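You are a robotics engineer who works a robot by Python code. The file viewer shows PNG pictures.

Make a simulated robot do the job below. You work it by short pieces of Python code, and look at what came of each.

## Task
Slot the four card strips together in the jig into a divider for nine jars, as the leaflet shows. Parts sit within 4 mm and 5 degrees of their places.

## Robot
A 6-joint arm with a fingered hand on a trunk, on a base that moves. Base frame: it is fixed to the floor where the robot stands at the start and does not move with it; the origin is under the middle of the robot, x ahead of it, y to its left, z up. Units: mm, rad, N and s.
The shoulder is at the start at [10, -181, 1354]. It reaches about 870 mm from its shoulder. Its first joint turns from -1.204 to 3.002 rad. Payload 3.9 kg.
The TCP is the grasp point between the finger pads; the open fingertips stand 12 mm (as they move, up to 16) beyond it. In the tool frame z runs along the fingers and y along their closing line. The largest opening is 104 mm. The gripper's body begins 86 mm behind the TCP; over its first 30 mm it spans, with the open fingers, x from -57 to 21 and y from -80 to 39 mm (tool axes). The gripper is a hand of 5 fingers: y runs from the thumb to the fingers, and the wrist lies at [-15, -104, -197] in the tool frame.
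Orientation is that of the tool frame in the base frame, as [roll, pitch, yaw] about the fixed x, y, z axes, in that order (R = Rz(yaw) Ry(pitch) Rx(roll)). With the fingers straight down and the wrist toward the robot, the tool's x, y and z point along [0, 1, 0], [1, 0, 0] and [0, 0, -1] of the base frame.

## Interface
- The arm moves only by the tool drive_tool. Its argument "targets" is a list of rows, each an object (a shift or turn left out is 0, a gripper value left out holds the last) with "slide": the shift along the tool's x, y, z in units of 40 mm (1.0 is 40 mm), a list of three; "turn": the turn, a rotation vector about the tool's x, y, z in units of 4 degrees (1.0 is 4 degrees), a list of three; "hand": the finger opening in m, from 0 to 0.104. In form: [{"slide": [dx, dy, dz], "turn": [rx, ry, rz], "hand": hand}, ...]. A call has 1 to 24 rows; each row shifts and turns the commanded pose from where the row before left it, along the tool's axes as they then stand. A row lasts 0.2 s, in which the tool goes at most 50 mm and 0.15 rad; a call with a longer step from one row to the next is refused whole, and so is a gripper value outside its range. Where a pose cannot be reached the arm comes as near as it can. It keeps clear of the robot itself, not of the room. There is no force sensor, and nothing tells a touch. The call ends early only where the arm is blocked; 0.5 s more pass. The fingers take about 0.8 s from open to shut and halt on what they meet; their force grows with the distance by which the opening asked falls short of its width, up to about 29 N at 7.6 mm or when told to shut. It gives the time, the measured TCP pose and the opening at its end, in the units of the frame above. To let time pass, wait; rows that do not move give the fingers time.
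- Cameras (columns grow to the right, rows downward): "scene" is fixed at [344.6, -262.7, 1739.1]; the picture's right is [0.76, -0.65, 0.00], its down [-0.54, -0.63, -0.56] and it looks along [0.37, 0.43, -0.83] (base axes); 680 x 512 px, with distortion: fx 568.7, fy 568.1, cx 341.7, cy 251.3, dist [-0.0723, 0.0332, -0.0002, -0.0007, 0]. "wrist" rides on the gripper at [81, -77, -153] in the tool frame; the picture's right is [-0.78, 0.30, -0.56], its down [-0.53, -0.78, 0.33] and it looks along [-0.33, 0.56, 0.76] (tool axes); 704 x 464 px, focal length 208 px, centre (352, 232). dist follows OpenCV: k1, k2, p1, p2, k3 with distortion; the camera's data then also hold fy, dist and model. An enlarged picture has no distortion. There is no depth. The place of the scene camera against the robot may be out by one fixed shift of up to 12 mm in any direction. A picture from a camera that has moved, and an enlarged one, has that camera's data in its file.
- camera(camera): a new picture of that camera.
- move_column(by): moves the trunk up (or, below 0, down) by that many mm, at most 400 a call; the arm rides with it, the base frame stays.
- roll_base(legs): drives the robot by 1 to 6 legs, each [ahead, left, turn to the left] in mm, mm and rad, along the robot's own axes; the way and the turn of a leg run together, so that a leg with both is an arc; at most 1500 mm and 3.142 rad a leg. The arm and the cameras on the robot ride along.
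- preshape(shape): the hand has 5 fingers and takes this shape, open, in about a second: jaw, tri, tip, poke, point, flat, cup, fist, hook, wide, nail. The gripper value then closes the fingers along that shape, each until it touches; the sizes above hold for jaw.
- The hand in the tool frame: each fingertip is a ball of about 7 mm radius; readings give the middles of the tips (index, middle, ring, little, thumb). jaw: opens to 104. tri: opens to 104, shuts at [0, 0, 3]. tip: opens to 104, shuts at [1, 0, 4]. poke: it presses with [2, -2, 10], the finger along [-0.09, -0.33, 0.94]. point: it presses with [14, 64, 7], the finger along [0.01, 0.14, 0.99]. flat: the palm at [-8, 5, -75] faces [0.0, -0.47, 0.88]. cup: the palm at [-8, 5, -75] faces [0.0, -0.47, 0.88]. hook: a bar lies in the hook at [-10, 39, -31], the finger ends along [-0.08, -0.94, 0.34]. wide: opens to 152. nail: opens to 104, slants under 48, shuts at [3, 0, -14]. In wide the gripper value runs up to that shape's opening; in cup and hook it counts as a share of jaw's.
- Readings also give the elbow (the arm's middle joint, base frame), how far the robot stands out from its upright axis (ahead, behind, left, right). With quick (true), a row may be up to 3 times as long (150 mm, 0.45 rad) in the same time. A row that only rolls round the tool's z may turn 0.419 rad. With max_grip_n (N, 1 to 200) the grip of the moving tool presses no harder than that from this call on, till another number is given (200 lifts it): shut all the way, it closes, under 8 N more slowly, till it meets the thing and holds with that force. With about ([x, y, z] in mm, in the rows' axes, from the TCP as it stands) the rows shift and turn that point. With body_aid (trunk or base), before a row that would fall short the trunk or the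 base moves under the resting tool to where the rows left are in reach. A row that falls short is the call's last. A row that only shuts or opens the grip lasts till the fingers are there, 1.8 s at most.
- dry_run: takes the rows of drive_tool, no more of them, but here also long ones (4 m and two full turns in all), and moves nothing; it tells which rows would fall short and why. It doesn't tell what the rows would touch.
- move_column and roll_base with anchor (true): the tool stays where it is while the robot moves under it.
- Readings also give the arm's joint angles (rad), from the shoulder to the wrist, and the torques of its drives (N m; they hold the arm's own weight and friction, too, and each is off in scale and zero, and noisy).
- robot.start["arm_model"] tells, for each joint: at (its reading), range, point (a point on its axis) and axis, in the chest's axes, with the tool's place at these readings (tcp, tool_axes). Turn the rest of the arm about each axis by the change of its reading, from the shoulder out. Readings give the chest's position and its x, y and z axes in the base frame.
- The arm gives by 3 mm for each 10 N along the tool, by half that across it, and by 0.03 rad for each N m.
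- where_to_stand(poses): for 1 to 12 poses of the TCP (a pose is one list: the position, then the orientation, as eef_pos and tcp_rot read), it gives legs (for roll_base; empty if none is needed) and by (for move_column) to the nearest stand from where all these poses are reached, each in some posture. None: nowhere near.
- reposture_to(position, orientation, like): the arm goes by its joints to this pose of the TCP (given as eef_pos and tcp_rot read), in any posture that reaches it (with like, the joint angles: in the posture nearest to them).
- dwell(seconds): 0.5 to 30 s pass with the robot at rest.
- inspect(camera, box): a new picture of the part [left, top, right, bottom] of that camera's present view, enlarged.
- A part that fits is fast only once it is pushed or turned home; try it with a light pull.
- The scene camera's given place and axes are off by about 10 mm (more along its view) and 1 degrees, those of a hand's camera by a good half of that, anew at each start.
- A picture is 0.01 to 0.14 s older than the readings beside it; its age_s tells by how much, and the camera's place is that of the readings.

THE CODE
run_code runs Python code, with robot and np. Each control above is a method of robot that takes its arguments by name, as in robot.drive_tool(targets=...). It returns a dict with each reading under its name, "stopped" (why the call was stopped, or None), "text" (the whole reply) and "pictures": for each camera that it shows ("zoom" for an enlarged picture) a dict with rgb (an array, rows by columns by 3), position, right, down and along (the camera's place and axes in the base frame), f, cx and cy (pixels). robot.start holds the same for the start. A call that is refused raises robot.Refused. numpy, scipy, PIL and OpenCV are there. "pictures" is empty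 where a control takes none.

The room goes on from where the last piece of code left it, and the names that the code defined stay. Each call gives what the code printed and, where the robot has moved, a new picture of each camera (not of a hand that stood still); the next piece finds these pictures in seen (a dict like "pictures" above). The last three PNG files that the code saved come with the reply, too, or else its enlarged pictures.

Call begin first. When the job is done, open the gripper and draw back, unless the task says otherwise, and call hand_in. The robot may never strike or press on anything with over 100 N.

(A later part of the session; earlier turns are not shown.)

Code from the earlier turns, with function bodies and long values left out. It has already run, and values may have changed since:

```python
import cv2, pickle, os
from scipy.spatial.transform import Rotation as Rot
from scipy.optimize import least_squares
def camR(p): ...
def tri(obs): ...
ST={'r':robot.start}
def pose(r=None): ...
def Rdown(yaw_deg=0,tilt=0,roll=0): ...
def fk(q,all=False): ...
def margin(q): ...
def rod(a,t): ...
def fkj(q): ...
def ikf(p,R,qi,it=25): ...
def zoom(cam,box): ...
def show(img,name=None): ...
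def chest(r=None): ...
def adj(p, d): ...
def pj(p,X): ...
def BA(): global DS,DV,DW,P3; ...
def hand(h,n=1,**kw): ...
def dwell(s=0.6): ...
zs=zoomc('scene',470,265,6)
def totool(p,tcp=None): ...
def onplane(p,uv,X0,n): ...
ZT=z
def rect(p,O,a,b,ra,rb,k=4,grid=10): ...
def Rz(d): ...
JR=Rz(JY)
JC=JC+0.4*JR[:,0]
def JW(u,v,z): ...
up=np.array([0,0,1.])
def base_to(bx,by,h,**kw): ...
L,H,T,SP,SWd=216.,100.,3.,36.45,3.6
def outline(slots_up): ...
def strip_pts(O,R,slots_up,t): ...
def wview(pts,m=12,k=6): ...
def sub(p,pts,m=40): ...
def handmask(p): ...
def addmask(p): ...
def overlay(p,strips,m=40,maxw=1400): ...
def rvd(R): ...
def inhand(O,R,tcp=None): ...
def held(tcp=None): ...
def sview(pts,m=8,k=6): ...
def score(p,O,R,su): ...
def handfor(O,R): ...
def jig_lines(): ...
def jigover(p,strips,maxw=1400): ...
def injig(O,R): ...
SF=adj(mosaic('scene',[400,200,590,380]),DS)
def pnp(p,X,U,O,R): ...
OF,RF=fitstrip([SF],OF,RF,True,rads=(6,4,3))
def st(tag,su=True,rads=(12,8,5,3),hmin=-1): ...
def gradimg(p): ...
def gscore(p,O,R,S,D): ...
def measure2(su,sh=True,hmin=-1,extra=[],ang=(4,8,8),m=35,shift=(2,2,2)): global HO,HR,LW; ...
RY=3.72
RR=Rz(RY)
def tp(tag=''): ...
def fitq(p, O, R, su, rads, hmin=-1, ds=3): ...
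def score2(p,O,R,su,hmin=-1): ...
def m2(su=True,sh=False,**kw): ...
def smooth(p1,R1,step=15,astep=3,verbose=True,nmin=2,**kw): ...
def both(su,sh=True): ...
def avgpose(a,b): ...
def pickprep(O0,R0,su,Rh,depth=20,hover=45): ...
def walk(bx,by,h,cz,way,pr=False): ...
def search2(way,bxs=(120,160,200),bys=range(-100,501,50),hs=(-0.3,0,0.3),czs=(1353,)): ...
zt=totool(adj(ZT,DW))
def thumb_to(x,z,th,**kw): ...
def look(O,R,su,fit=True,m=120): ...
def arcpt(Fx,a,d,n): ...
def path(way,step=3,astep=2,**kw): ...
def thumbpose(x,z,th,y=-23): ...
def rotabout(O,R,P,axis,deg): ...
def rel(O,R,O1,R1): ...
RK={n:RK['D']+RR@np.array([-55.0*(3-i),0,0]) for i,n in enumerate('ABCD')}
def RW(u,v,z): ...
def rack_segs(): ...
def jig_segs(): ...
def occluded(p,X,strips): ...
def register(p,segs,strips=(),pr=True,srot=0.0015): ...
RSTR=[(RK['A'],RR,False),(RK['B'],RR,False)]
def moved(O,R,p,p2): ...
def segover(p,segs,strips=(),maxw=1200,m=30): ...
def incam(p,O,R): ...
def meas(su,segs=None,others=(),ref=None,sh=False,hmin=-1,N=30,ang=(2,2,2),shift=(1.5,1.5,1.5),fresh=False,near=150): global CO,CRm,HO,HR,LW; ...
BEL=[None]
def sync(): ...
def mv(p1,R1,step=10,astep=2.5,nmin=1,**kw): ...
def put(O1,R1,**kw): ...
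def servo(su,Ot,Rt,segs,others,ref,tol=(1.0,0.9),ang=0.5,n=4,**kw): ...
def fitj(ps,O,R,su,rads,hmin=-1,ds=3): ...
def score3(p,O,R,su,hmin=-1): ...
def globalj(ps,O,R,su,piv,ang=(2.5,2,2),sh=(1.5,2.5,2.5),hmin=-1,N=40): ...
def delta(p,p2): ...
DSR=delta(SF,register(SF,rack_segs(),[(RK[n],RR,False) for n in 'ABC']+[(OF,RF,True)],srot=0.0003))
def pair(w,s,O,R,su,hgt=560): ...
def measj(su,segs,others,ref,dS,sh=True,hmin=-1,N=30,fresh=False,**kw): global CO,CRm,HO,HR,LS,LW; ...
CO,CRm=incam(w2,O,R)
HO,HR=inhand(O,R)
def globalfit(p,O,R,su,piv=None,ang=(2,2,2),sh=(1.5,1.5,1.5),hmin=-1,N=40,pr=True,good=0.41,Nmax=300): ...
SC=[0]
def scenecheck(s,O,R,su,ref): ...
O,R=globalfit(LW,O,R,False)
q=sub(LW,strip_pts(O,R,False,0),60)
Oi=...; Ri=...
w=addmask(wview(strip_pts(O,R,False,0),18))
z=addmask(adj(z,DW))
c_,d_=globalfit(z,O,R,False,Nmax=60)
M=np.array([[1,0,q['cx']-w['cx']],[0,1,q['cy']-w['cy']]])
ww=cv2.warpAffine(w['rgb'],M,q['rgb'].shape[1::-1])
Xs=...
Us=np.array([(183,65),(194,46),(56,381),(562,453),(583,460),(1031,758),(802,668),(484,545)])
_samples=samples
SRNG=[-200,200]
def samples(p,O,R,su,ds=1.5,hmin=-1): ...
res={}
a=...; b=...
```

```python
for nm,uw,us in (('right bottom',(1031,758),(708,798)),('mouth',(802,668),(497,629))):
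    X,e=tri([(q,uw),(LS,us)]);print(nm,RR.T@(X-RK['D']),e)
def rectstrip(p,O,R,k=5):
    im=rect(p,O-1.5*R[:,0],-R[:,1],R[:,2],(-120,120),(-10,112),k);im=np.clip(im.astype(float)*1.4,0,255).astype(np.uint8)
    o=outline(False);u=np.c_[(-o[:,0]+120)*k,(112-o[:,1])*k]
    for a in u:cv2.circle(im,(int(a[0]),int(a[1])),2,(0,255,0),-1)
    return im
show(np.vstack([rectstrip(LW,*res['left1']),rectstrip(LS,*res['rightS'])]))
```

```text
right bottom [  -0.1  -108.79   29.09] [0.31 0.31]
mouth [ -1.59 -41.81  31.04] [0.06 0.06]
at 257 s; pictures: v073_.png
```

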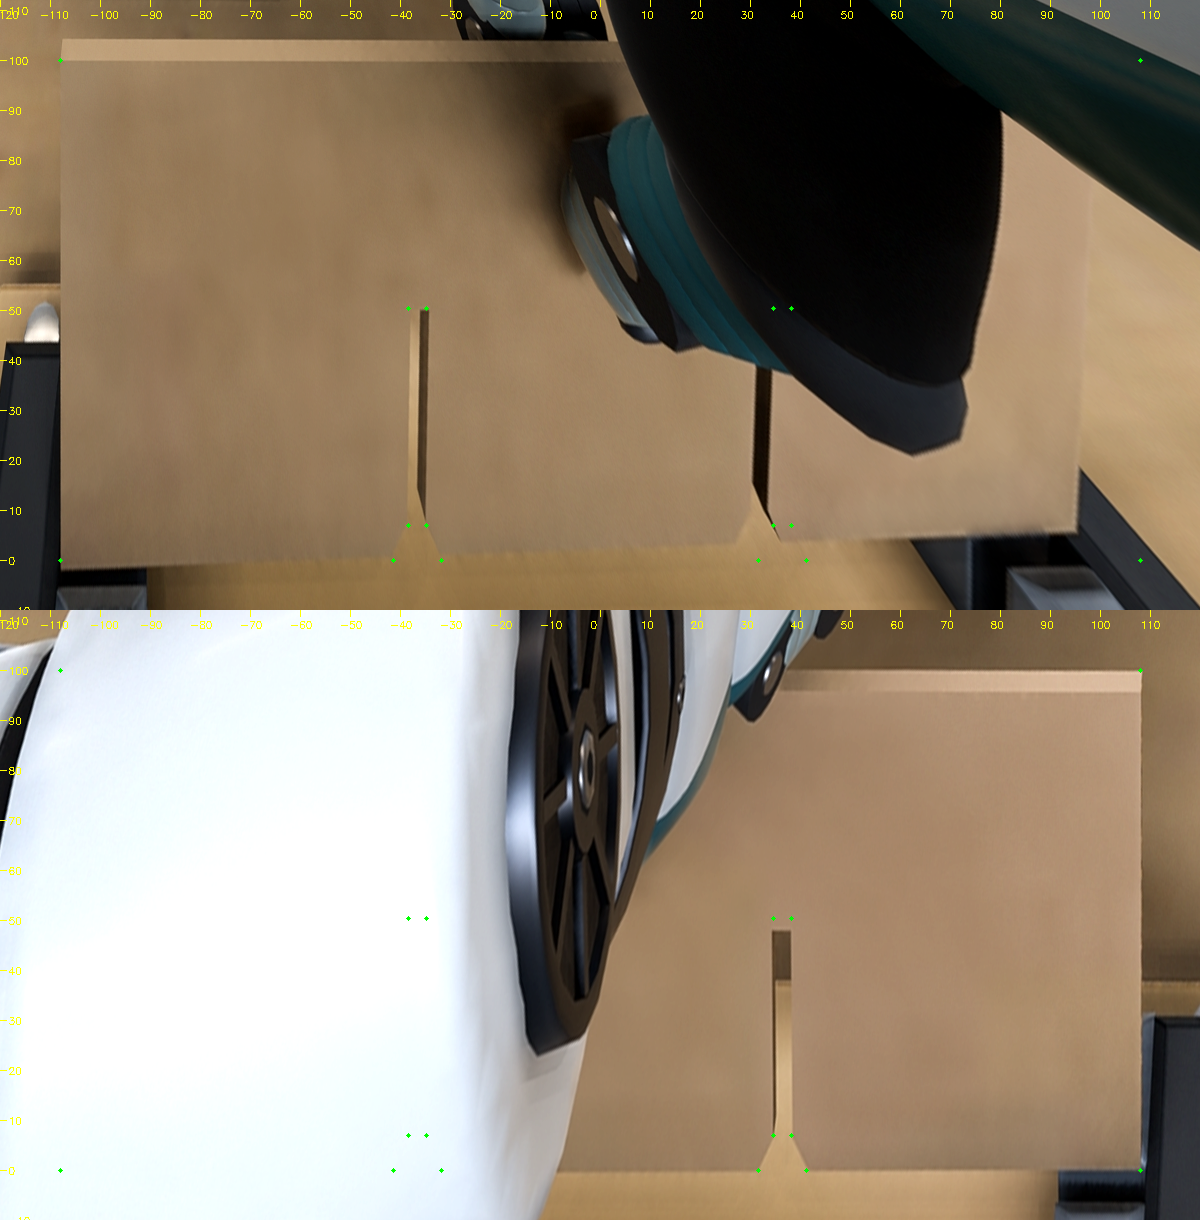

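```python
print(q['cx'],q['cy'],q['f'],camR(q).T@camR(q))
XS2=np.array([(-1.5,-108,0),(-1.5,-108,100),(1.5,-108,100),(-1.5,-SP-4.8,0),(-1.5,-SP+4.8,0),(-1.5,-SP+1.8,50.3),(-1.5,-SP-1.8,50.3)])
US2=np.array([(708,798),(836,628),(842,621),(497,629),(468,604),(524,526),(537,535)])
def test(free):
    def f(x,pr=False):
        k=np.zeros(6);k[free]=x[6:]
        def df(X):
            X=X.copy();X[:,0]+=k[0]*X[:,1]/108*(X[:,2]-50)/50+k[1]*(X[:,1]/108)**2+k[2]*((X[:,2]-50)/50)**2
            X[:,2]*=1+k[3]/100;X[:,1]+=k[4]*(X[:,2]-50)/50+k[5]*X[:,1]/108
            return O+x[:3]+X@(Rot.from_rotvec(x[3:6]).as_matrix()@R).T
        return np.r_[(pj(q,df(Xs))-Us).ravel(),(pj(LS,df(XS2))-US2).ravel()]
    s=least_squares(f,np.zeros(6+len(free)),x_scale=[1,1,1,.01,.01,.01]+[1]*len(free))
    print(free,'rms %.2f'%np.sqrt(np.mean(s.fun**2)),s.x[6:],*rel(O+s.x[:3],Rot.from_rotvec(s.x[3:6]).as_matrix()@R,RK['D'],RR))
for fr in ([],[0],[1],[2],[3],[4],[5],[0,1],[0,3],[3,4],[3,5],[0,1,2,3,4,5]):test(fr)
```

```text
854.2876080691642 250.8 1249.6 [[ 1. -0.  0.]
 [-0.  1. -0.]
 [ 0. -0.  1.]]
[] rms 5.07 [] [-0.65  0.75 30.99] [-0.3   2.05 -0.8 ]
[0] rms 4.67 [0.94] [-0.49  0.53 30.64] [-0.53  1.88 -0.87]
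[1] rms 5.00 [0.67] [-0.92  0.76 31.02] [-0.31  1.91 -0.78]
[2] rms 4.92 [0.9] [-1.29  0.73 30.92] [-0.35  2.11 -0.8 ]
[3] rms 3.51 [12.33] [ 0.75  0.27 28.05] [-0.45 -1.74 -0.76]
[4] rms 1.16 [3.13] [-0.85  2.96 31.44] [2.71 1.83 0.89]
[5] rms 4.83 [0.55] [-0.47  0.61 30.61] [-0.24  2.08 -0.8 ]
[0, 1] rms 4.62 [0.91 0.55] [-0.72  0.55 30.68] [-0.53  1.77 -0.85]
[0, 3] rms 3.05 [ 0.8  11.92] [ 0.85  0.09 27.84] [-0.62 -1.76 -0.79]
[3, 4] rms 1.12 [1.4  2.93] [-0.67  2.77 31.07] [2.51 1.37 0.78]
[3, 5] rms 3.21 [12.1   0.49] [ 0.89  0.16 27.76] [-0.39 -1.66 -0.76]
[0, 1, 2, 3, 4, 5] rms 0.89 [-0.07 -0.14  0.61 -0.25  3.1   0.1 ] [-1.23  2.92 31.39] [2.68 2.01 0.88]
at 257 s; pictures: none, as the robot has not moved
```

```python
def test1(p,Xs,Us,O,R,free):
    def f(x):
        k=np.zeros(6);k[free]=x[6:];X=Xs.copy()
        X[:,0]+=k[0]*X[:,1]/108*(X[:,2]-50)/50+k[1]*(X[:,1]/108)**2+k[2]*((X[:,2]-50)/50)**2
        X[:,2]*=1+k[3]/100;X[:,1]+=k[4]*(X[:,2]-50)/50+k[5]*X[:,1]/108
        return (pj(p,O+x[:3]+X@(Rot.from_rotvec(x[3:6]).as_matrix()@R).T)-Us).ravel()
    s=least_squares(f,np.zeros(6+len(free)),x_scale=[1,1,1,.01,.01,.01]+[1]*len(free))
    print(free,'rms %.2f'%np.sqrt(np.mean(s.fun**2)),s.x[6:],*rel(O+s.x[:3],Rot.from_rotvec(s.x[3:6]).as_matrix()@R,RK['D'],RR))
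for fr in ([],[0],[3],[4],[3,4]):test1(q,Xs,Us,O,R,fr)
Xf=np.array([(-1.5,108,0),(-1.5,-108,0),(-1.5,-108,100),(-1.5,108,100),(-1.5,SP,49.7),(-1.5,-SP,49.7)]);Uf=np.array([(166,216),(724,737),(911,618),(364,141),(441,330),(626,498)])
for fr in ([],[4]):test1(SF,Xf,Uf,OF,RF,fr)
O4,R4=RW(-0.85,2.96,31.44),RR@Rot.from_rotvec(np.radians([2.71,1.83,0.89])).as_matrix()
show(np.vstack([rectstrip(LW,O4,R4),rectstrip(LS,O4,R4)]))
```

```text
[] rms 5.92 [] [-1.08  1.2  32.1 ] [-0.18  2.37 -0.39]
[0] rms 5.56 [1.76] [-0.7   1.03 31.87] [-0.36  0.64 -1.17]
[3] rms 3.29 [13.11] [ 0.72  0.14 27.71] [-0.74 -1.21 -0.44]
[4] rms 1.12 [3.28] [-0.89  3.06 31.29] [2.82 1.73 0.79]
[3, 4] rms 1.07 [1.59 3.01] [-0.67  2.77 30.79] [2.51 1.31 0.68]
[] rms 1.28 [] [17.92 52.14 26.65] [  4.57 112.66  -3.11]
[4] rms 1.24 [1.13] [14.53 51.92 32.31] [  4.55 112.96  -4.77]
at 257 s; pictures: v074_.png
```

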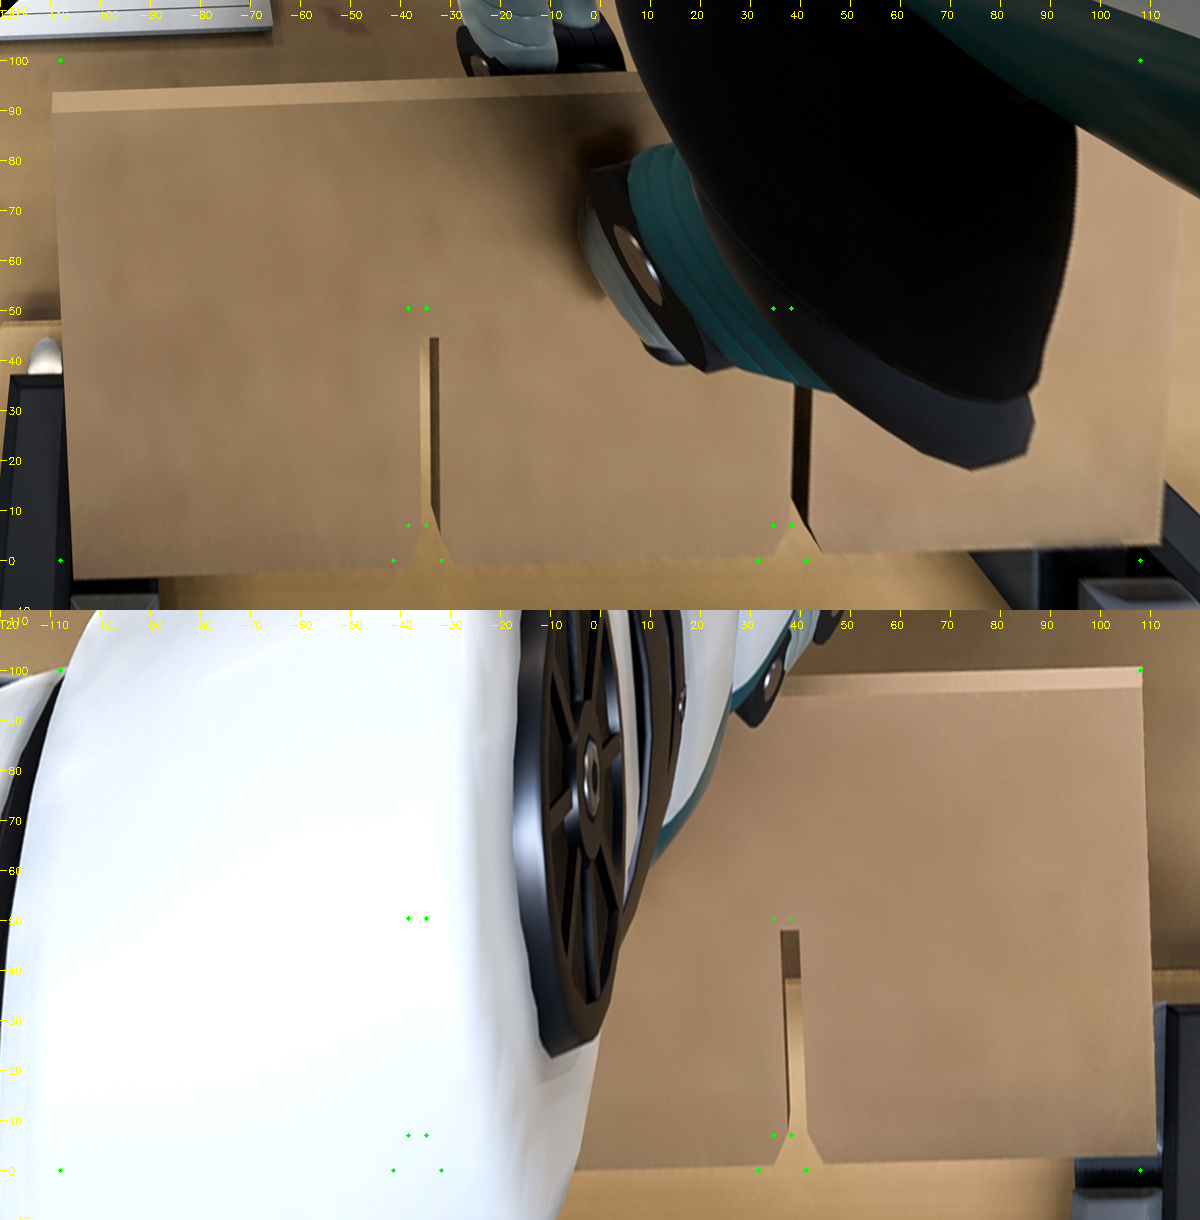

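```python
print(R.T@R)
def ortho(R):
    u,_,v=np.linalg.svd(R);return u@v
_fitq=fitq;_fitj=fitj
def fitq(p,O,R,*a,**k):
    O,R=_fitq(p,O,ortho(R),*a,**k);return O,ortho(R)
def fitj(p,O,R,*a,**k):
    O,R=_fitj(p,O,ortho(R),*a,**k);return O,ortho(R)
CRm=ortho(CRm);HR=ortho(HR)
def meas(su,segs=None,others=(),ref=None,dS=None,sh=True,hmin=-1,N=20,fresh=False,good=0.41,Nmax=120,**kw):
    global CO,CRm,HO,HR,LW,LS
    c=adj(robot.camera(camera='wrist')['pictures']['wrist'],DW)
    O,R=held() if fresh else (c['position']+camR(c)@CO,camR(c)@CRm);R=ortho(R)
    pts=sp=strip_pts(O,R,su,0)
    if segs:
        e=np.array([a for s_ in segs for a in s_]);e=e[(e-c['position'])@c['along']>40];u=pj(c,e)
        pts=np.r_[sp,e[(u[:,0]>20)&(u[:,0]<480)&(u[:,1]>20)&(u[:,1]<450)]]
    w=addmask(wview(pts,20))
    O,R=globalfit(w,O,R,su,hmin=hmin,N=N,good=good,Nmax=Nmax,**kw);CO,CRm=incam(w,O,R)
    a,b=inhand(O,R);print('in hand',a,rvd(Rdown(0)@b),end=' ')
    if segs:
        w2=register(w,segs,list(others)+[(O,R,su)]);O,R=moved(O,R,w,w2);R=ortho(R);w=w2
    LW=w;HO,HR=inhand(O,R);HR=ortho(HR);sync()
    if ref:print('  -> rel',*rel(O,R,*ref))
    else:print(O,rvd(R))
    if dS is not None:
        LS=adj(sview(strip_pts(O,R,su,0),12),dS);scenecheck(LS,O,R,su,ref)
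        if sh:show(pair(w,LS,O,R,su,480))
    elif sh:show(overlay(w,[(O,R,su)],maxw=900))
    return O,R
O,R=meas(False,rack_segs(),RSTR,(RK['D'],RR),DSR)
```

```text
[[ 0.96 -0.01 -0.06]
 [-0.01  1.01 -0.05]
 [-0.06 -0.05  0.94]]
score 0.43 (39) in hand [ -1.56 -10.17  76.87] [0.51 6.2  6.57] [reg 432/541 shift [ 0.51  2.68 -1.43] rot [-0.53 -0.13 -0.  ] ]
  -> rel [-0.88  0.5  31.56] [ 0.45 -0.89  0.75]
   scene 0.48 cross-ray diff [ 0.29 -0.99 -0.07] rot diff [ 0.59 -0.08  0.07]
at 257 s; pictures: v075_.png
```

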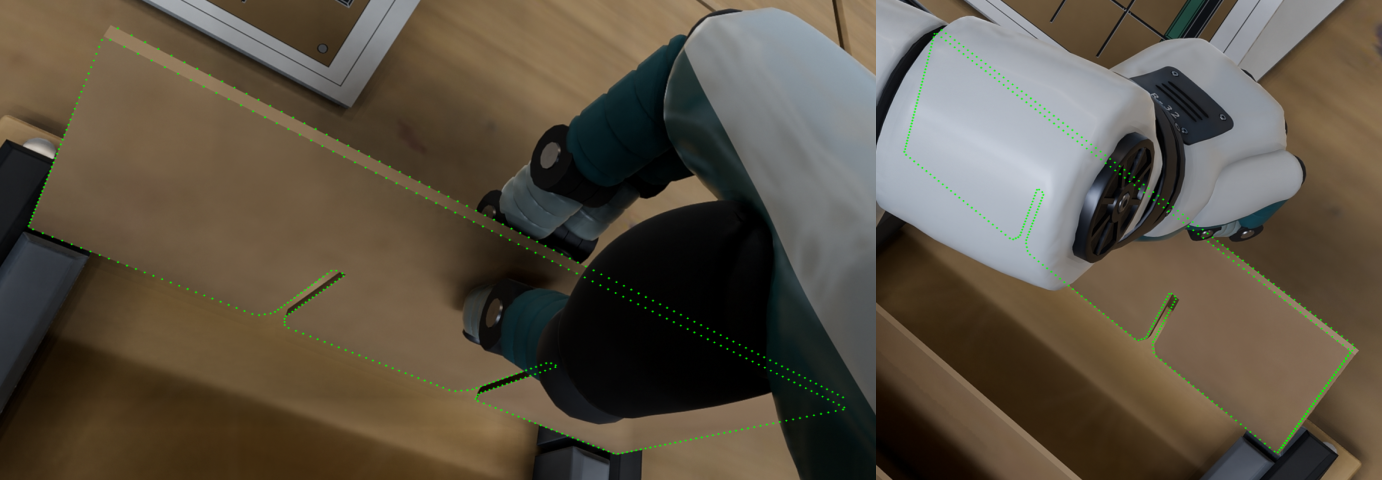

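```python
put(RK['D']+31*up+0.4*RR[:,1],RR);put(RK['D']+15*up+0.4*RR[:,1],RR,step=3);dwell(0.5)
O,R=meas(False,rack_segs(),RSTR,(RK['D'],RR),DSR,good=0.38);d,a=rel(O,R,RK['D'],RR)
if abs(d[2]-15)<3 and abs(a[0])<1.2:
    mv(BEL[0][0]-(d[2]-0.5)*up,BEL[0][1],step=3);dwell(0.5);O,R=meas(False,rack_segs(),RSTR,(RK['D'],RR),good=0.35,sh=False);d,a=rel(O,R,RK['D'],RR)
    if d[2]<3:
        hand(0.022);mv(BEL[0][0]+70*up,BEL[0][1]);print('released')
```

```text
score 0.42 (20) in hand [-2.21 -8.33 78.07] [0.5  6.35 6.52] [reg 411/505 shift [ 0.04  2.9  -0.57] rot [-0.33 -0.12 -0.  ] ]
  -> rel [ 0.8   0.48 14.88] [ 0.19 -0.19 -0.04]
   scene 0.47 cross-ray diff [ 0.29 -0.78 -0.02] rot diff [ 0.4  -0.   -0.04]
score 0.41 (20) in hand [-1.09 -9.38 75.57] [0.08 7.29 6.4 ] [reg 399/495 shift [-0.44  1.79 -1.32] rot [-0.21 -0.08  0.01] ]
  -> rel [ 0.16 -0.39  0.21] [-0.1   0.81 -0.18]
released
at 265 s; pictures: scene, wrist, v076_.png
```

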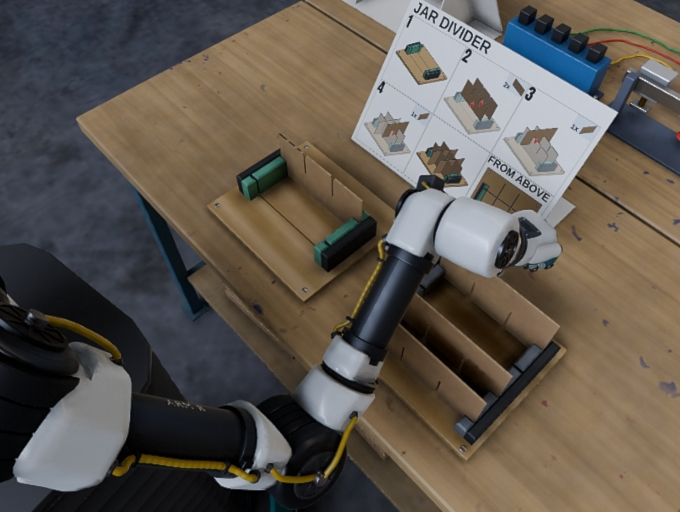

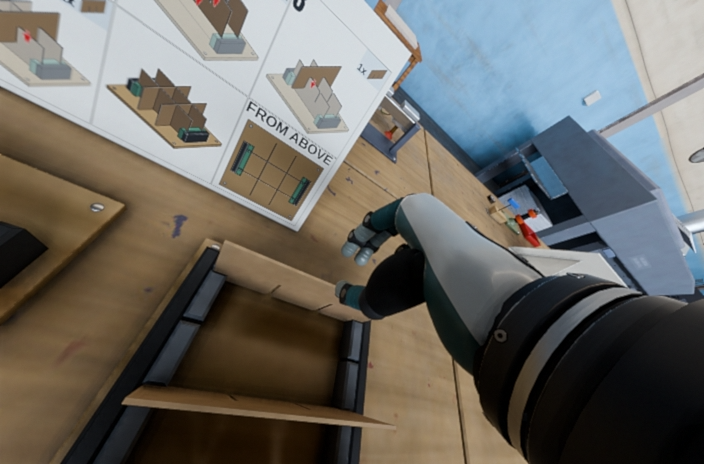

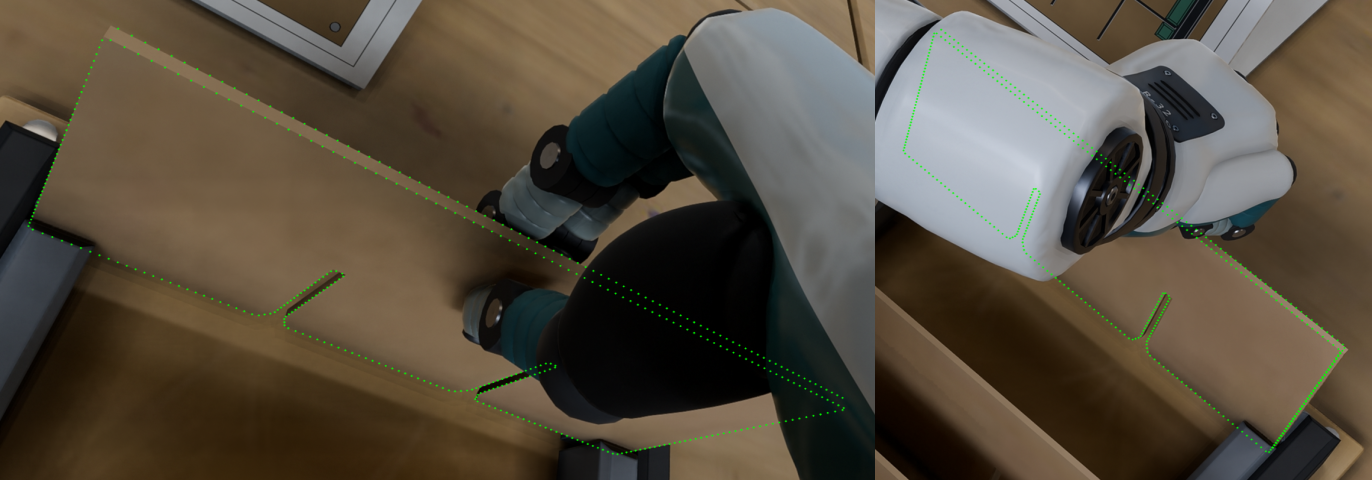

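```python
zst=totool(adj(zs,DS),ZT['tcp'])
off=np.array([2,8.5])
for nm,u,x in (('ring DIP?',(357,263),-34),('little DIP',(408,274),-46),('little PIP',(494,260),-50),('mid tip',(315,243),-8.5)):
    print(nm,onplane(zst,np.array(u)-off,[x,0,0],[1,0,0]))
print('ring PIP from wrist',onplane(zt,(474,186),[-19,0,0],[1,0,0]))
def armballs(q,c,Rc):
    p,R,P=fk(q,True);_,_,J=fkj(q);A=J[3:].T/200   # axes of joints 1,2,4,5,6,7
    a5,a6=A[3],A[4];wr=P[5];hs=P[4]+a5*((wr-P[4])@a5)
    B=[(wr,52),(wr+(wr-hs)*0.4,50),(hs,48),(hs+(hs-wr)*0.25,42)]+[(hs-a5*t,42 if t<70 else 34) for t in (40,80,120,160,200)]+[(P[3],62),(P[4],55)]
    B+=[(p+R@np.array(x),r) for x,r in [((81,-77,-153),28),((60,-80,-160),22),((-14,-71,-153),46),((-15,-30,-110),42),((0,-50,-65),24)]]
    return [(c+Rc@x,r) for x,r in B]
def boxdist(x,O,R,lo,hi):
    y=R.T@(x-O);return np.linalg.norm(np.maximum(0,np.maximum(np.array(lo)-y,y-np.array(hi))))
def obstacles(strips):
    Ob=[(O,R,(-1.5,-108,0),(1.5,108,100)) for O,R,_ in strips]
    Ob+=[(JC,JR,(-59,-127,0),(59,-91,46)),(JC,JR,(-59,91,0),(59,127,46)),(RK['D'],RR,(-190,-127,0),(23,127,29)),(np.array([535,0,891.]),Rz(3.7),(0,-1500,-40),(1500,700,0))]
    Ob.append((np.array([925,-39,880.]),Rz(4.5)@rod([0,1,0],np.radians(28.5)),(0,0,0),(5,420,300)))
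    return Ob
def clear(way,strips,q=None,cr=None,n=6):
    c,Rc=cr or chest();p0,R0=pose();q=np.array(ST['r']['joint angles'] if q is None else q);Ob=obstacles(strips)
    if cr:a,b=fk(q);p0,R0=c+Rc@a,Rc@b
    out=9
    for p1,R1 in way:
        p1=np.array(p1,float);rv=Rot.from_matrix(R0.T@R1).as_rotvec();m=9;cl=(999,)
        for t in np.linspace(0,1,n+1)[1:]:
            q,e=ikf(Rc.T@(p0+(p1-p0)*t-c),Rc.T@R0@Rot.from_rotvec(rv*t).as_matrix(),q);m=min(m,margin(q) if e<1 else -9)
            cl=min(cl,min((round(float(boxdist(x,*o)-r)),i,j) for i,(x,r) in enumerate(armballs(q,c,Rc)) for j,o in enumerate(Ob)))
        print(p1,'margin %.2f'%m,'clear',cl,q);p0,R0=p1,R1;out=min(out,m,cl[0]/50)
    return out
STR=RSTR+[(JW(SP,0,0),JR,True)]
REND=RR@rod([1,0,0],np.pi/2);OEND=RW(0,-7.5,108)
g1=RW(0,0,80);gA=OEND+REND@[0,0,80];gB=OEND+REND@[0,0,18]
clear([(g1+50*up,Rdown(RY,0,-25)),(g1,Rdown(RY,0,-25)),(g1+110*up,Rdown(RY,-6,-25)),(gA+70*up,Rdown(RY,-6,65)),(gA,Rdown(RY,-6,65))],STR)
clear([(gB+[0,80,60],Rdown(RY,0,-62)),(gB,Rdown(RY,0,-62)),(gB+70*up,Rdown(RY,-6,-62)),(g1+100*up,Rdown(RY,-6,28)),(g1,Rdown(RY,-6,28))],STR)
```

```text
ring DIP? [-34.    -8.84 -45.1 ]
little DIP [-46.    -9.43 -56.  ]
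little PIP [-50.    17.59 -39.74]
mid tip [-8.5  17.73  3.28]
ring PIP from wrist [-19.    22.03 -40.85]
[ 807.37  -74.26 1021.5 ] margin 0.59 clear (82, 15, 1) [ 0.47  0.19  0.    1.55 -0.28 -1.41 -0.04]
[807.37 -74.26 971.5 ] margin 0.58 clear (46, 15, 1) [ 0.41  0.17  0.    1.46 -0.3  -1.27  0.01]
[ 807.37  -74.26 1081.5 ] margin 0.54 clear (57, 15, 1) [ 0.48  0.2   0.    1.7  -0.28 -1.47 -0.05]
[ 813.05 -161.58 1069.5 ] margin 0.52 clear (97, 15, 1) [ 0.61  0.89  0.    0.77  1.96 -1.28 -0.24]
[ 813.05 -161.58  999.5 ] margin -9.00 clear (36, 15, 1) [ 0.61  0.81  0.    0.64  1.97 -1.3  -0.39]
[ 809.03  -19.71 1059.5 ] margin 0.28 clear (49, 11, 2) [ 0.51 -0.12  0.    1.26 -1.18 -1.21 -0.08]
[809.03 -99.71 999.5 ] margin 0.31 clear (23, 11, 1) [ 0.41  0.05  0.    1.22 -1.05 -1.1   0.03]
[ 809.03  -99.71 1069.5 ] margin 0.45 clear (26, 11, 1) [ 0.42  0.05  0.    1.4  -1.03 -1.15 -0.06]
[ 807.37  -74.26 1071.5 ] margin 0.50 clear (96, 11, 1) [ 0.31  0.8   0.    1.69  1.03 -1.1   0.41]
[807.37 -74.26 971.5 ] margin 0.85 clear (38, 15, 1) [ 0.26  0.66  0.    1.5   1.   -0.96  0.21]
at 265 s; pictures: none, as the robot has not moved
```

```python
def standcr(bx,by,h):
    Rb=rod([0,0,1],h);return np.array([bx,by,1353.3])+Rb@np.array([-28,-5,0]),Rb
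qi=np.array([0.45,0.3,0,1.6,0.2,-1.4,0.2])
wA=[(g1+120*up,Rdown(RY)),(g1,Rdown(RY,0,-30)),(g1+110*up,Rdown(RY,-6,-30)),(gA+50*up,Rdown(RY,-6,60)),(gA,Rdown(RY,-6,60)),(gA+[0,-70,40],Rdown(RY,-6,60))]
wB=[(g1+220*up,Rdown(RY)),(gB+[0,60,40],Rdown(RY,-3,-70)),(gB,Rdown(RY,-3,-70)),(gB+60*up,Rdown(RY,-6,-70)),(g1+110*up,Rdown(RY,-6,20)),(g1,Rdown(RY,-6,20))]
for st_ in ((190,90,0.3),(190,130,0.25)):
    print(st_);clear(wA,STR,qi,standcr(*st_))
for st_ in ((180,170,0.25),(190,260,0.25),(160,330,0.2)):
    print(st_);clear(wB,STR,qi,standcr(*st_))
```

```text
(190, 90, 0.3)
[ 807.37  -74.26 1091.5 ] margin 0.32 clear (99, 15, 1) [ 0.53  0.3   0.    1.79  0.16 -1.69  0.24]
[807.37 -74.26 971.5 ] margin 0.36 clear (45, 15, 1) [ 0.41 -0.01  0.    1.44 -0.59 -1.28  0.06]
[ 807.37  -74.26 1081.5 ] margin 0.38 clear (55, 15, 1) [ 0.49 -0.02  0.    1.67 -0.6  -1.45 -0.07]
[ 813.05 -161.58 1049.5 ] margin 0.47 clear (84, 15, 1) [ 0.22  0.96  0.    1.31  2.   -0.89 -0.03]
[ 813.05 -161.58  999.5 ] margin 0.87 clear (51, 15, 1) [ 0.27  0.86  0.    1.15  1.98 -0.94 -0.18]
[ 813.05 -231.58 1039.5 ] margin 0.78 clear (60, 15, 1) [ 0.35  0.98  0.    0.98  2.09 -1.1  -0.24]
(190, 130, 0.25)
[ 807.37  -74.26 1091.5 ] margin 0.35 clear (95, 15, 1) [ 0.54  0.34  0.    1.76  0.23 -1.66  0.2 ]
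[807.37 -74.26 971.5 ] margin 0.39 clear (45, 15, 1) [ 0.41  0.03  0.    1.44 -0.53 -1.26  0.01]
[ 807.37  -74.26 1081.5 ] margin 0.43 clear (55, 15, 1) [ 0.49  0.02  0.    1.67 -0.52 -1.43 -0.1 ]
[ 813.05 -161.58 1049.5 ] margin 0.49 clear (84, 15, 1) [ 0.37  0.9   0.    1.13  1.94 -1.05 -0.11]
[ 813.05 -161.58  999.5 ] margin 0.90 clear (51, 15, 1) [ 0.44  0.81  0.    0.93  1.92 -1.11 -0.27]
[ 813.05 -231.58 1039.5 ] margin 0.58 clear (60, 15, 1) [ 0.66  0.89  0.    0.62  1.89 -1.32 -0.38]
(180, 170, 0.25)
[ 807.37  -74.26 1191.5 ] margin 0.17 clear (105, 15, 1) [ 0.75  0.48  0.    1.73  0.38 -1.84  0.2 ]
[ 809.03  -39.71 1039.5 ] margin 0.21 clear (29, 11, 2) [ 0.45 -0.08  0.    1.16 -1.35 -1.13  0.08]
[809.03 -99.71 999.5 ] margin 0.34 clear (18, 2, 1) [ 0.39  0.04  0.    1.13 -1.28 -1.05  0.18]
[ 809.03  -99.71 1059.5 ] margin 0.44 clear (22, 11, 1) [ 0.4   0.04  0.    1.29 -1.23 -1.1   0.04]
[ 807.37  -74.26 1081.5 ] margin 0.46 clear (71, 11, 1) [ 0.35  0.73  0.    1.74  0.84 -1.23  0.42]
[807.37 -74.26 971.5 ] margin 0.79 clear (39, 15, 1) [ 0.26  0.6   0.    1.56  0.77 -1.02  0.25]
(190, 260, 0.25)
[ 807.37  -74.26 1191.5 ] margin 0.32 clear (110, 10, 0) [ 0.64  0.81  0.    1.72  0.7  -1.69  0.24]
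[ 809.03  -39.71 1039.5 ] margin 0.29 clear (29, 11, 2) [ 0.36  0.1   0.    1.31 -1.14 -1.09  0.01]
[809.03 -99.71 999.5 ] margin 0.52 clear (19, 2, 1) [ 0.3   0.23  0.    1.22 -1.09 -1.    0.14]
[ 809.03  -99.71 1059.5 ] margin 0.63 clear (22, 11, 1) [ 0.31  0.25  0.    1.39 -1.01 -1.07  0.02]
[ 807.37  -74.26 1081.5 ] margin 0.63 clear (71, 11, 1) [ 0.21  1.03  0.    1.65  1.16 -1.01  0.33]
[807.37 -74.26 971.5 ] margin 0.89 clear (39, 15, 1) [ 0.19  0.83  0.    1.46  1.08 -0.9   0.12]
(160, 330, 0.2)
[ 807.37  -74.26 1191.5 ] margin 0.39 clear (103, 15, 1) [ 0.85  0.73  0.    1.36  0.63 -1.62 -0.03]
[ 809.03  -39.71 1039.5 ] margin 0.43 clear (29, 11, 2) [ 0.45  0.2   0.    1.14 -1.07 -0.97  0.05]
[809.03 -99.71 999.5 ] margin 0.62 clear (17, 2, 1) [ 0.43  0.31  0.    0.99 -1.07 -0.84  0.21]
[ 809.03  -99.71 1059.5 ] margin 0.71 clear (22, 2, 1) [ 0.43  0.33  0.    1.17 -0.96 -0.92  0.06]
[ 807.37  -74.26 1081.5 ] margin 0.77 clear (71, 11, 1) [ 0.57  0.87  0.    1.24  1.15 -1.19 -0.04]
[807.37 -74.26 971.5 ] margin 0.85 clear (39, 15, 1) [ 0.55  0.75  0.    0.99  1.15 -1.03 -0.27]
at 265 s; pictures: none, as the robot has not moved
```

```python
base_to(190,110,0.28);sync()
def observe(O0,R0,su,segs,others,hmin=30,sh=False):
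    # pose of a standing strip in the frame of the present TCP reading
    c=adj(robot.camera(camera='wrist')['pictures']['wrist'],DW)
    w=addmask(wview(strip_pts(O0,R0,su,0),20));O,R=globalfit(w,O0,R0,su,hmin=hmin,N=15,ang=(0.5,1,0.5),sh=(1,1,1),good=0.3,Nmax=30);print('seen',*rel(O,R,O0,R0));sync()
    if sh:show(overlay(w,[(O,R,su)],maxw=900))
    return O,R
Rg=Rdown(RY,0,-30)
mv(g1+45*up,Rg,step=15,astep=4);dwell(0.5)
O0,R0_=observe(RK['D'],RR,False,None,None)
if np.linalg.norm(O0-RK['D'])<5:
    mv(O0+R0_@[0,0,79],Rg,step=8)
    hand(0.0,max_grip_n=200);dwell(0.5);tp('closed');HO,HR=inhand(O0,R0_,BEL[0])
    mv(BEL[0][0]+38*up,BEL[0][1],step=6);dwell(0.5);tp();O,R=meas(False,ref=(RK['D'],RR),fresh=True,good=0.38)
```

```text
base [189.3, 113.9, 0.281] [823.9, -112.0, 1039.2] None
score 0.62 (17) seen [ 1.4  -2.03 -0.72] [ 0.04  1.15 -0.24]
closed t 273.7 gap 0.0 [10.3  4.1  3.4] [-8.7  5.2  2.4] [ 0.  -7.5  3.3] yaw 3.3
 t 275.8 gap 0.0 [9.7 3.2 3.5] [-8.2  5.5  4. ] [-1.2 -7.1  3.2] yaw 7.3
score 0.55 (45) in hand [ 39.39 -11.34  66.78] [30.04  7.77  7.44]   -> rel [-9.61 -0.51 37.72] [0.23 9.55 5.07]
at 276 s; pictures: scene, wrist, v077_.png
```

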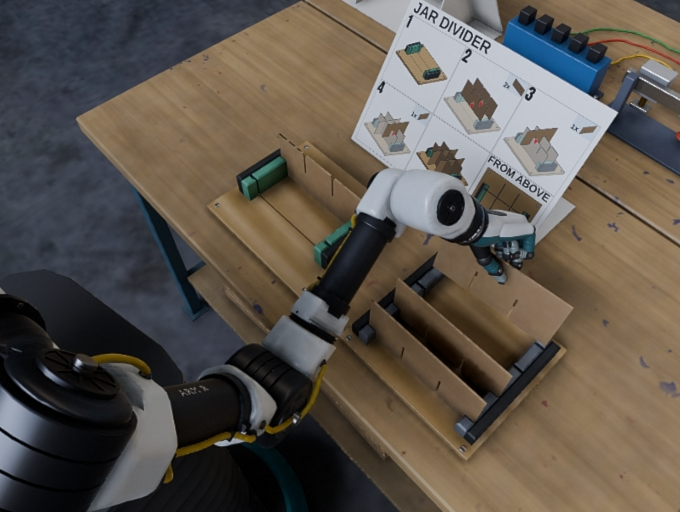

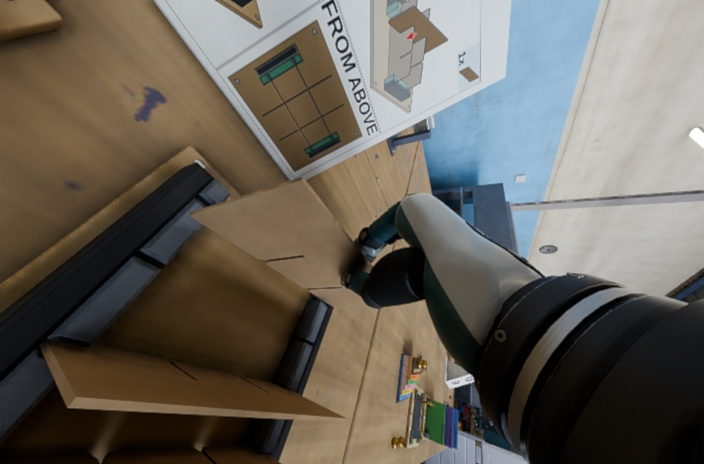

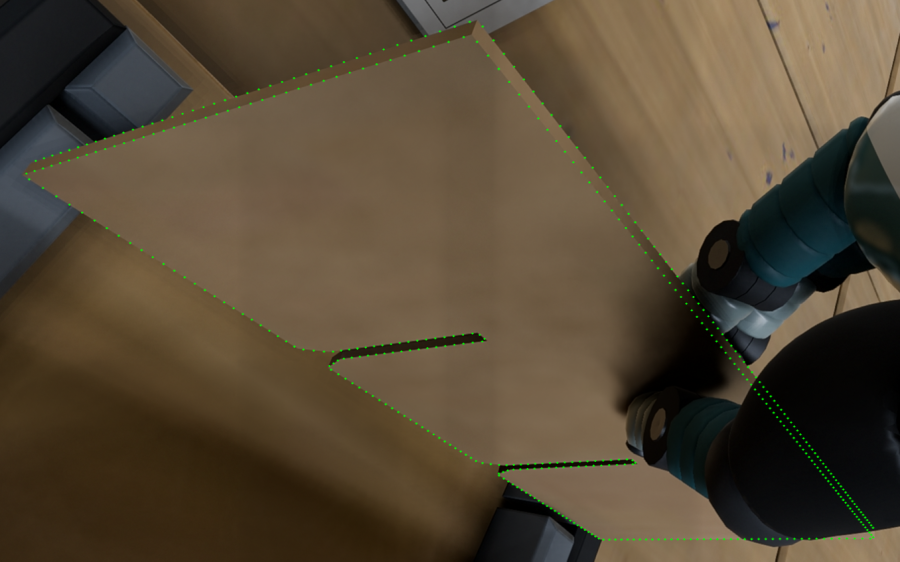

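```python
pa,Ra=handfor(RW(0,0,105),RR);pb,Rb_=handfor(OEND+75*up,REND);pc,Rc_=handfor(OEND+42*up,REND);pd,Rd=handfor(OEND,REND)
if clear([(pa,Ra),(pb,Rb_),(pc,Rc_),(pd,Rd)],STR)>0.2:
    mv(pa,Ra,step=8,astep=2);mv(pb,Rb_,step=8,astep=2.5);tp();mv(pc,Rc_,step=8);dwell(0.5);tp()
    O,R=meas(False,rack_segs(),RSTR,(OEND,REND),DSR,good=0.45);print(RR.T@(O-OEND),rvd(R@REND.T))
```

```text
[ 805.99  -75.35 1074.83] margin 0.40 clear (77, 15, 1) [ 0.46 -0.01  0.    1.65 -0.65 -1.4   0.04]
[ 811.5  -160.01 1073.51] margin 0.47 clear (108, 15, 1) [ 0.16  1.03  0.    1.48  1.76 -0.82  0.45]
[ 811.5  -160.01 1040.51] margin 1.05 clear (80, 15, 1) [ 0.18  0.96  0.    1.41  1.75 -0.83  0.37]
[ 811.5  -160.01  998.51] margin 1.11 clear (49, 15, 1) [ 0.21  0.88  0.    1.29  1.74 -0.86  0.24]
 t 286.6 gap 0.0 [7.8 2.9 3.7] [-8.9  6.2  3.7] [-0.9 -6.7  1.9] yaw 11.2
 t 288.6 gap 0.0 [7.8 2.9 3.7] [-8.9  6.2  3.7] [-0.9 -6.7  1.9] yaw 11.2
score 0.56 (20) in hand [ 37.54 -10.53  66.13] [29.69  8.43  5.04] [reg 566/683 shift [-0.83 -0.85 -1.34] rot [0.22 0.12 0.06] ]
  -> rel [-1.15 41.77 -0.3 ] [-0.13 -0.07 -2.16]
   scene 0.83 cross-ray diff [0.27 0.35 0.26] rot diff [-0.18 -0.03  0.05]
[-1.15  0.3  41.77] [-0.27  2.15 -0.07]
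at 289 s; pictures: scene, wrist, v078_.png
```

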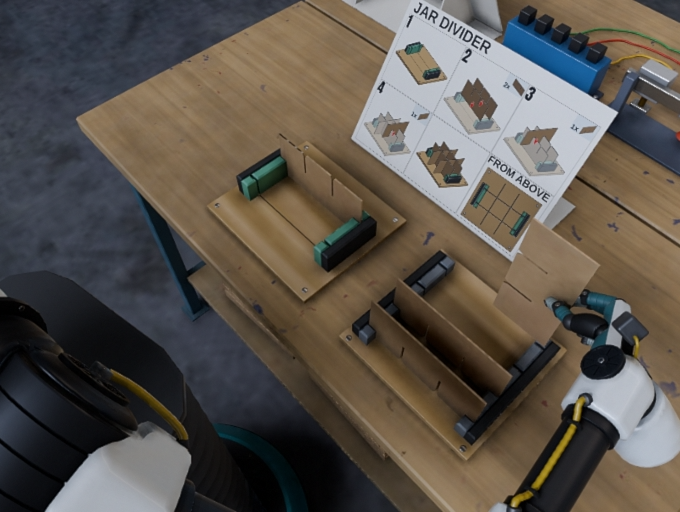

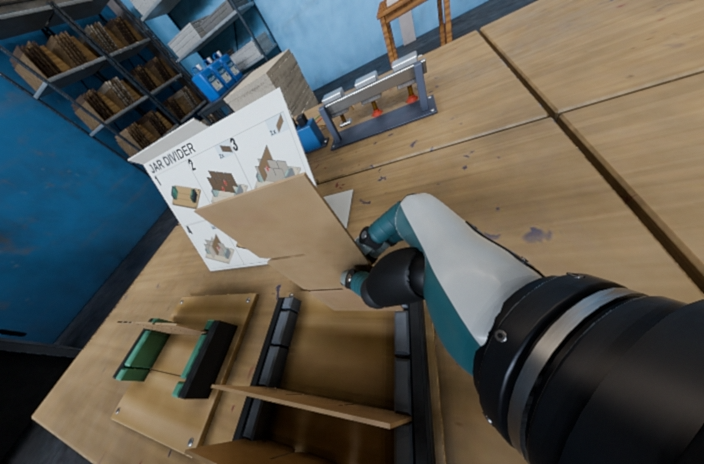

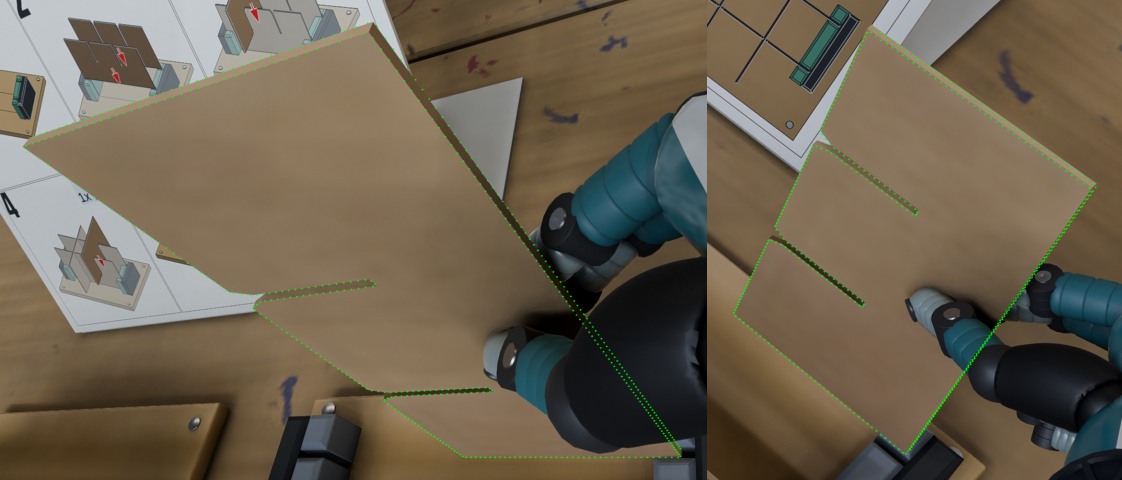

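```python
def rw(O,R):
    c=O+R@[0,-108,100];d=RR.T@(c-RK['D']);print('   corner',d,'rot',rvd(RR.T@R@REND.T@RR));return d
put(OEND+34*up,REND,step=3,astep=1);dwell(0.5);O,R=meas(False,rack_segs(),RSTR,(OEND,REND),None,good=0.45,sh=False);d=rw(O,R)
if abs(d[0])<2 and SC[0]>0.45:
    put(OEND+32*up,REND);put(OEND+15*up,REND,step=3);dwell(0.5);O,R=meas(False,rack_segs(),RSTR,(OEND,REND),DSR,good=0.45);d=rw(O,R)
```

```text
score 0.54 (20) in hand [ 35.92 -12.07  63.8 ] [29.57  8.55  5.78] [reg 588/673 shift [-0.77  2.51  2.24] rot [-0.25  0.02  0.02] ]
  -> rel [ 0.56 36.43 -0.64] [-0.49  0.3   0.58]
   corner [   2.18 -107.78   37.31] rot [-0.49 -0.58  0.3 ]
at 290 s; pictures: scene, wrist, 1359_zoom.png, 1360_zoom.png, 1361_zoom.png
```

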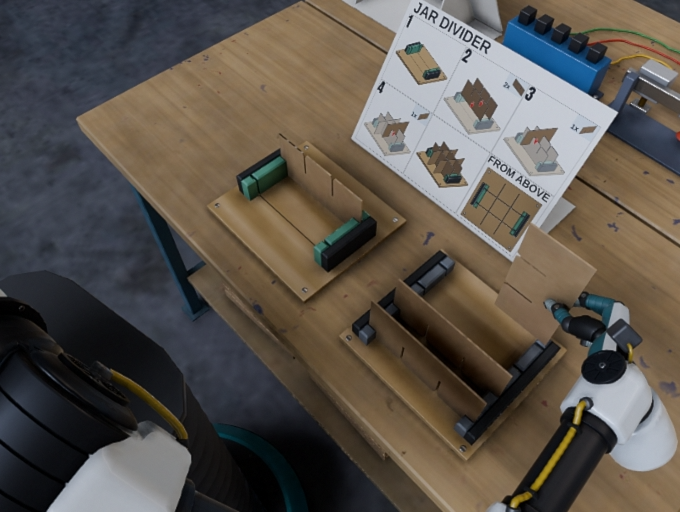

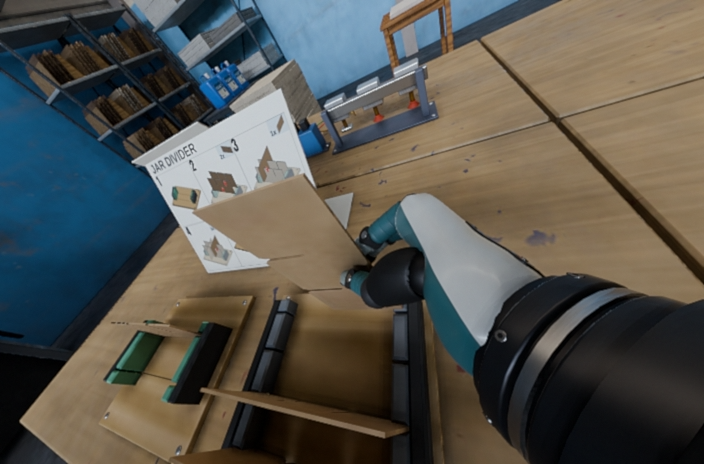

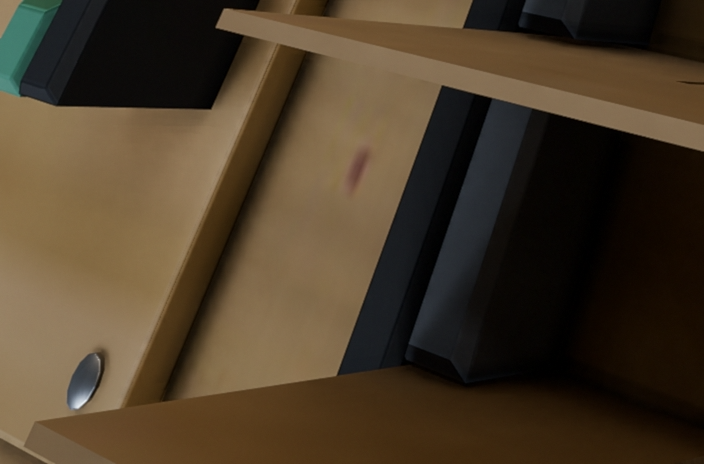

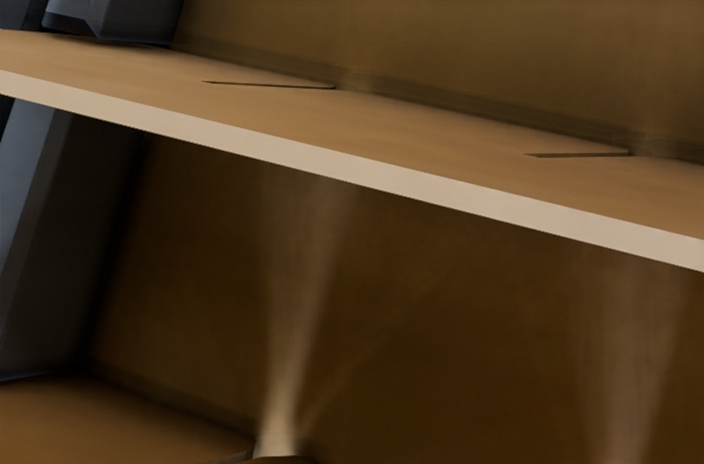

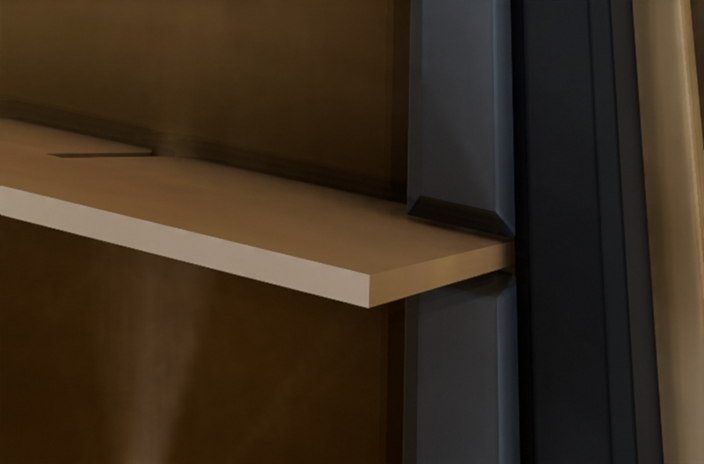

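```python
put(OEND+33*up,REND,step=3,astep=1);dwell(0.5);O,R=meas(False,rack_segs(),RSTR,(OEND,REND),None,good=0.45,sh=False);d=rw(O,R)
if abs(d[0])<2 and SC[0]>0.45:
    put(OEND+32*up,REND);put(OEND+14*up,REND,step=3);dwell(0.5);O,R=meas(False,rack_segs(),RSTR,(OEND,REND),DSR,good=0.45);d=rw(O,R)
else:show(overlay(LW,[(O,R,False)],maxw=600))
```

```text
score 0.54 (20) in hand [ 36.1  -12.27  66.2 ] [29.55  8.67  5.79] [reg 582/665 shift [-0.58  1.43  2.93] rot [-0.34 -0.05 -0.03] ]
  -> rel [-1.05 32.39 -0.22] [-0.2   0.28  0.23]
   corner [  -0.12 -107.65   32.74] rot [-0.2  -0.23  0.28]
score 0.55 (20) in hand [ 38.13 -12.31  66.09] [29.67  8.46  5.53] [reg 538/630 shift [-0.93  1.97  2.23] rot [-0.33 -0.04 -0.07] ]
  -> rel [ 1.15 13.86  0.63] [-0.04 -0.45 -0.05]
   scene 0.83 cross-ray diff [-0.68 -0.27 -0.5 ] rot diff [ 0.54  0.02 -0.03]
   corner [   0.27 -108.2    13.92] rot [-0.04  0.05 -0.45]
at 294 s; pictures: scene, wrist, v079_.png
```

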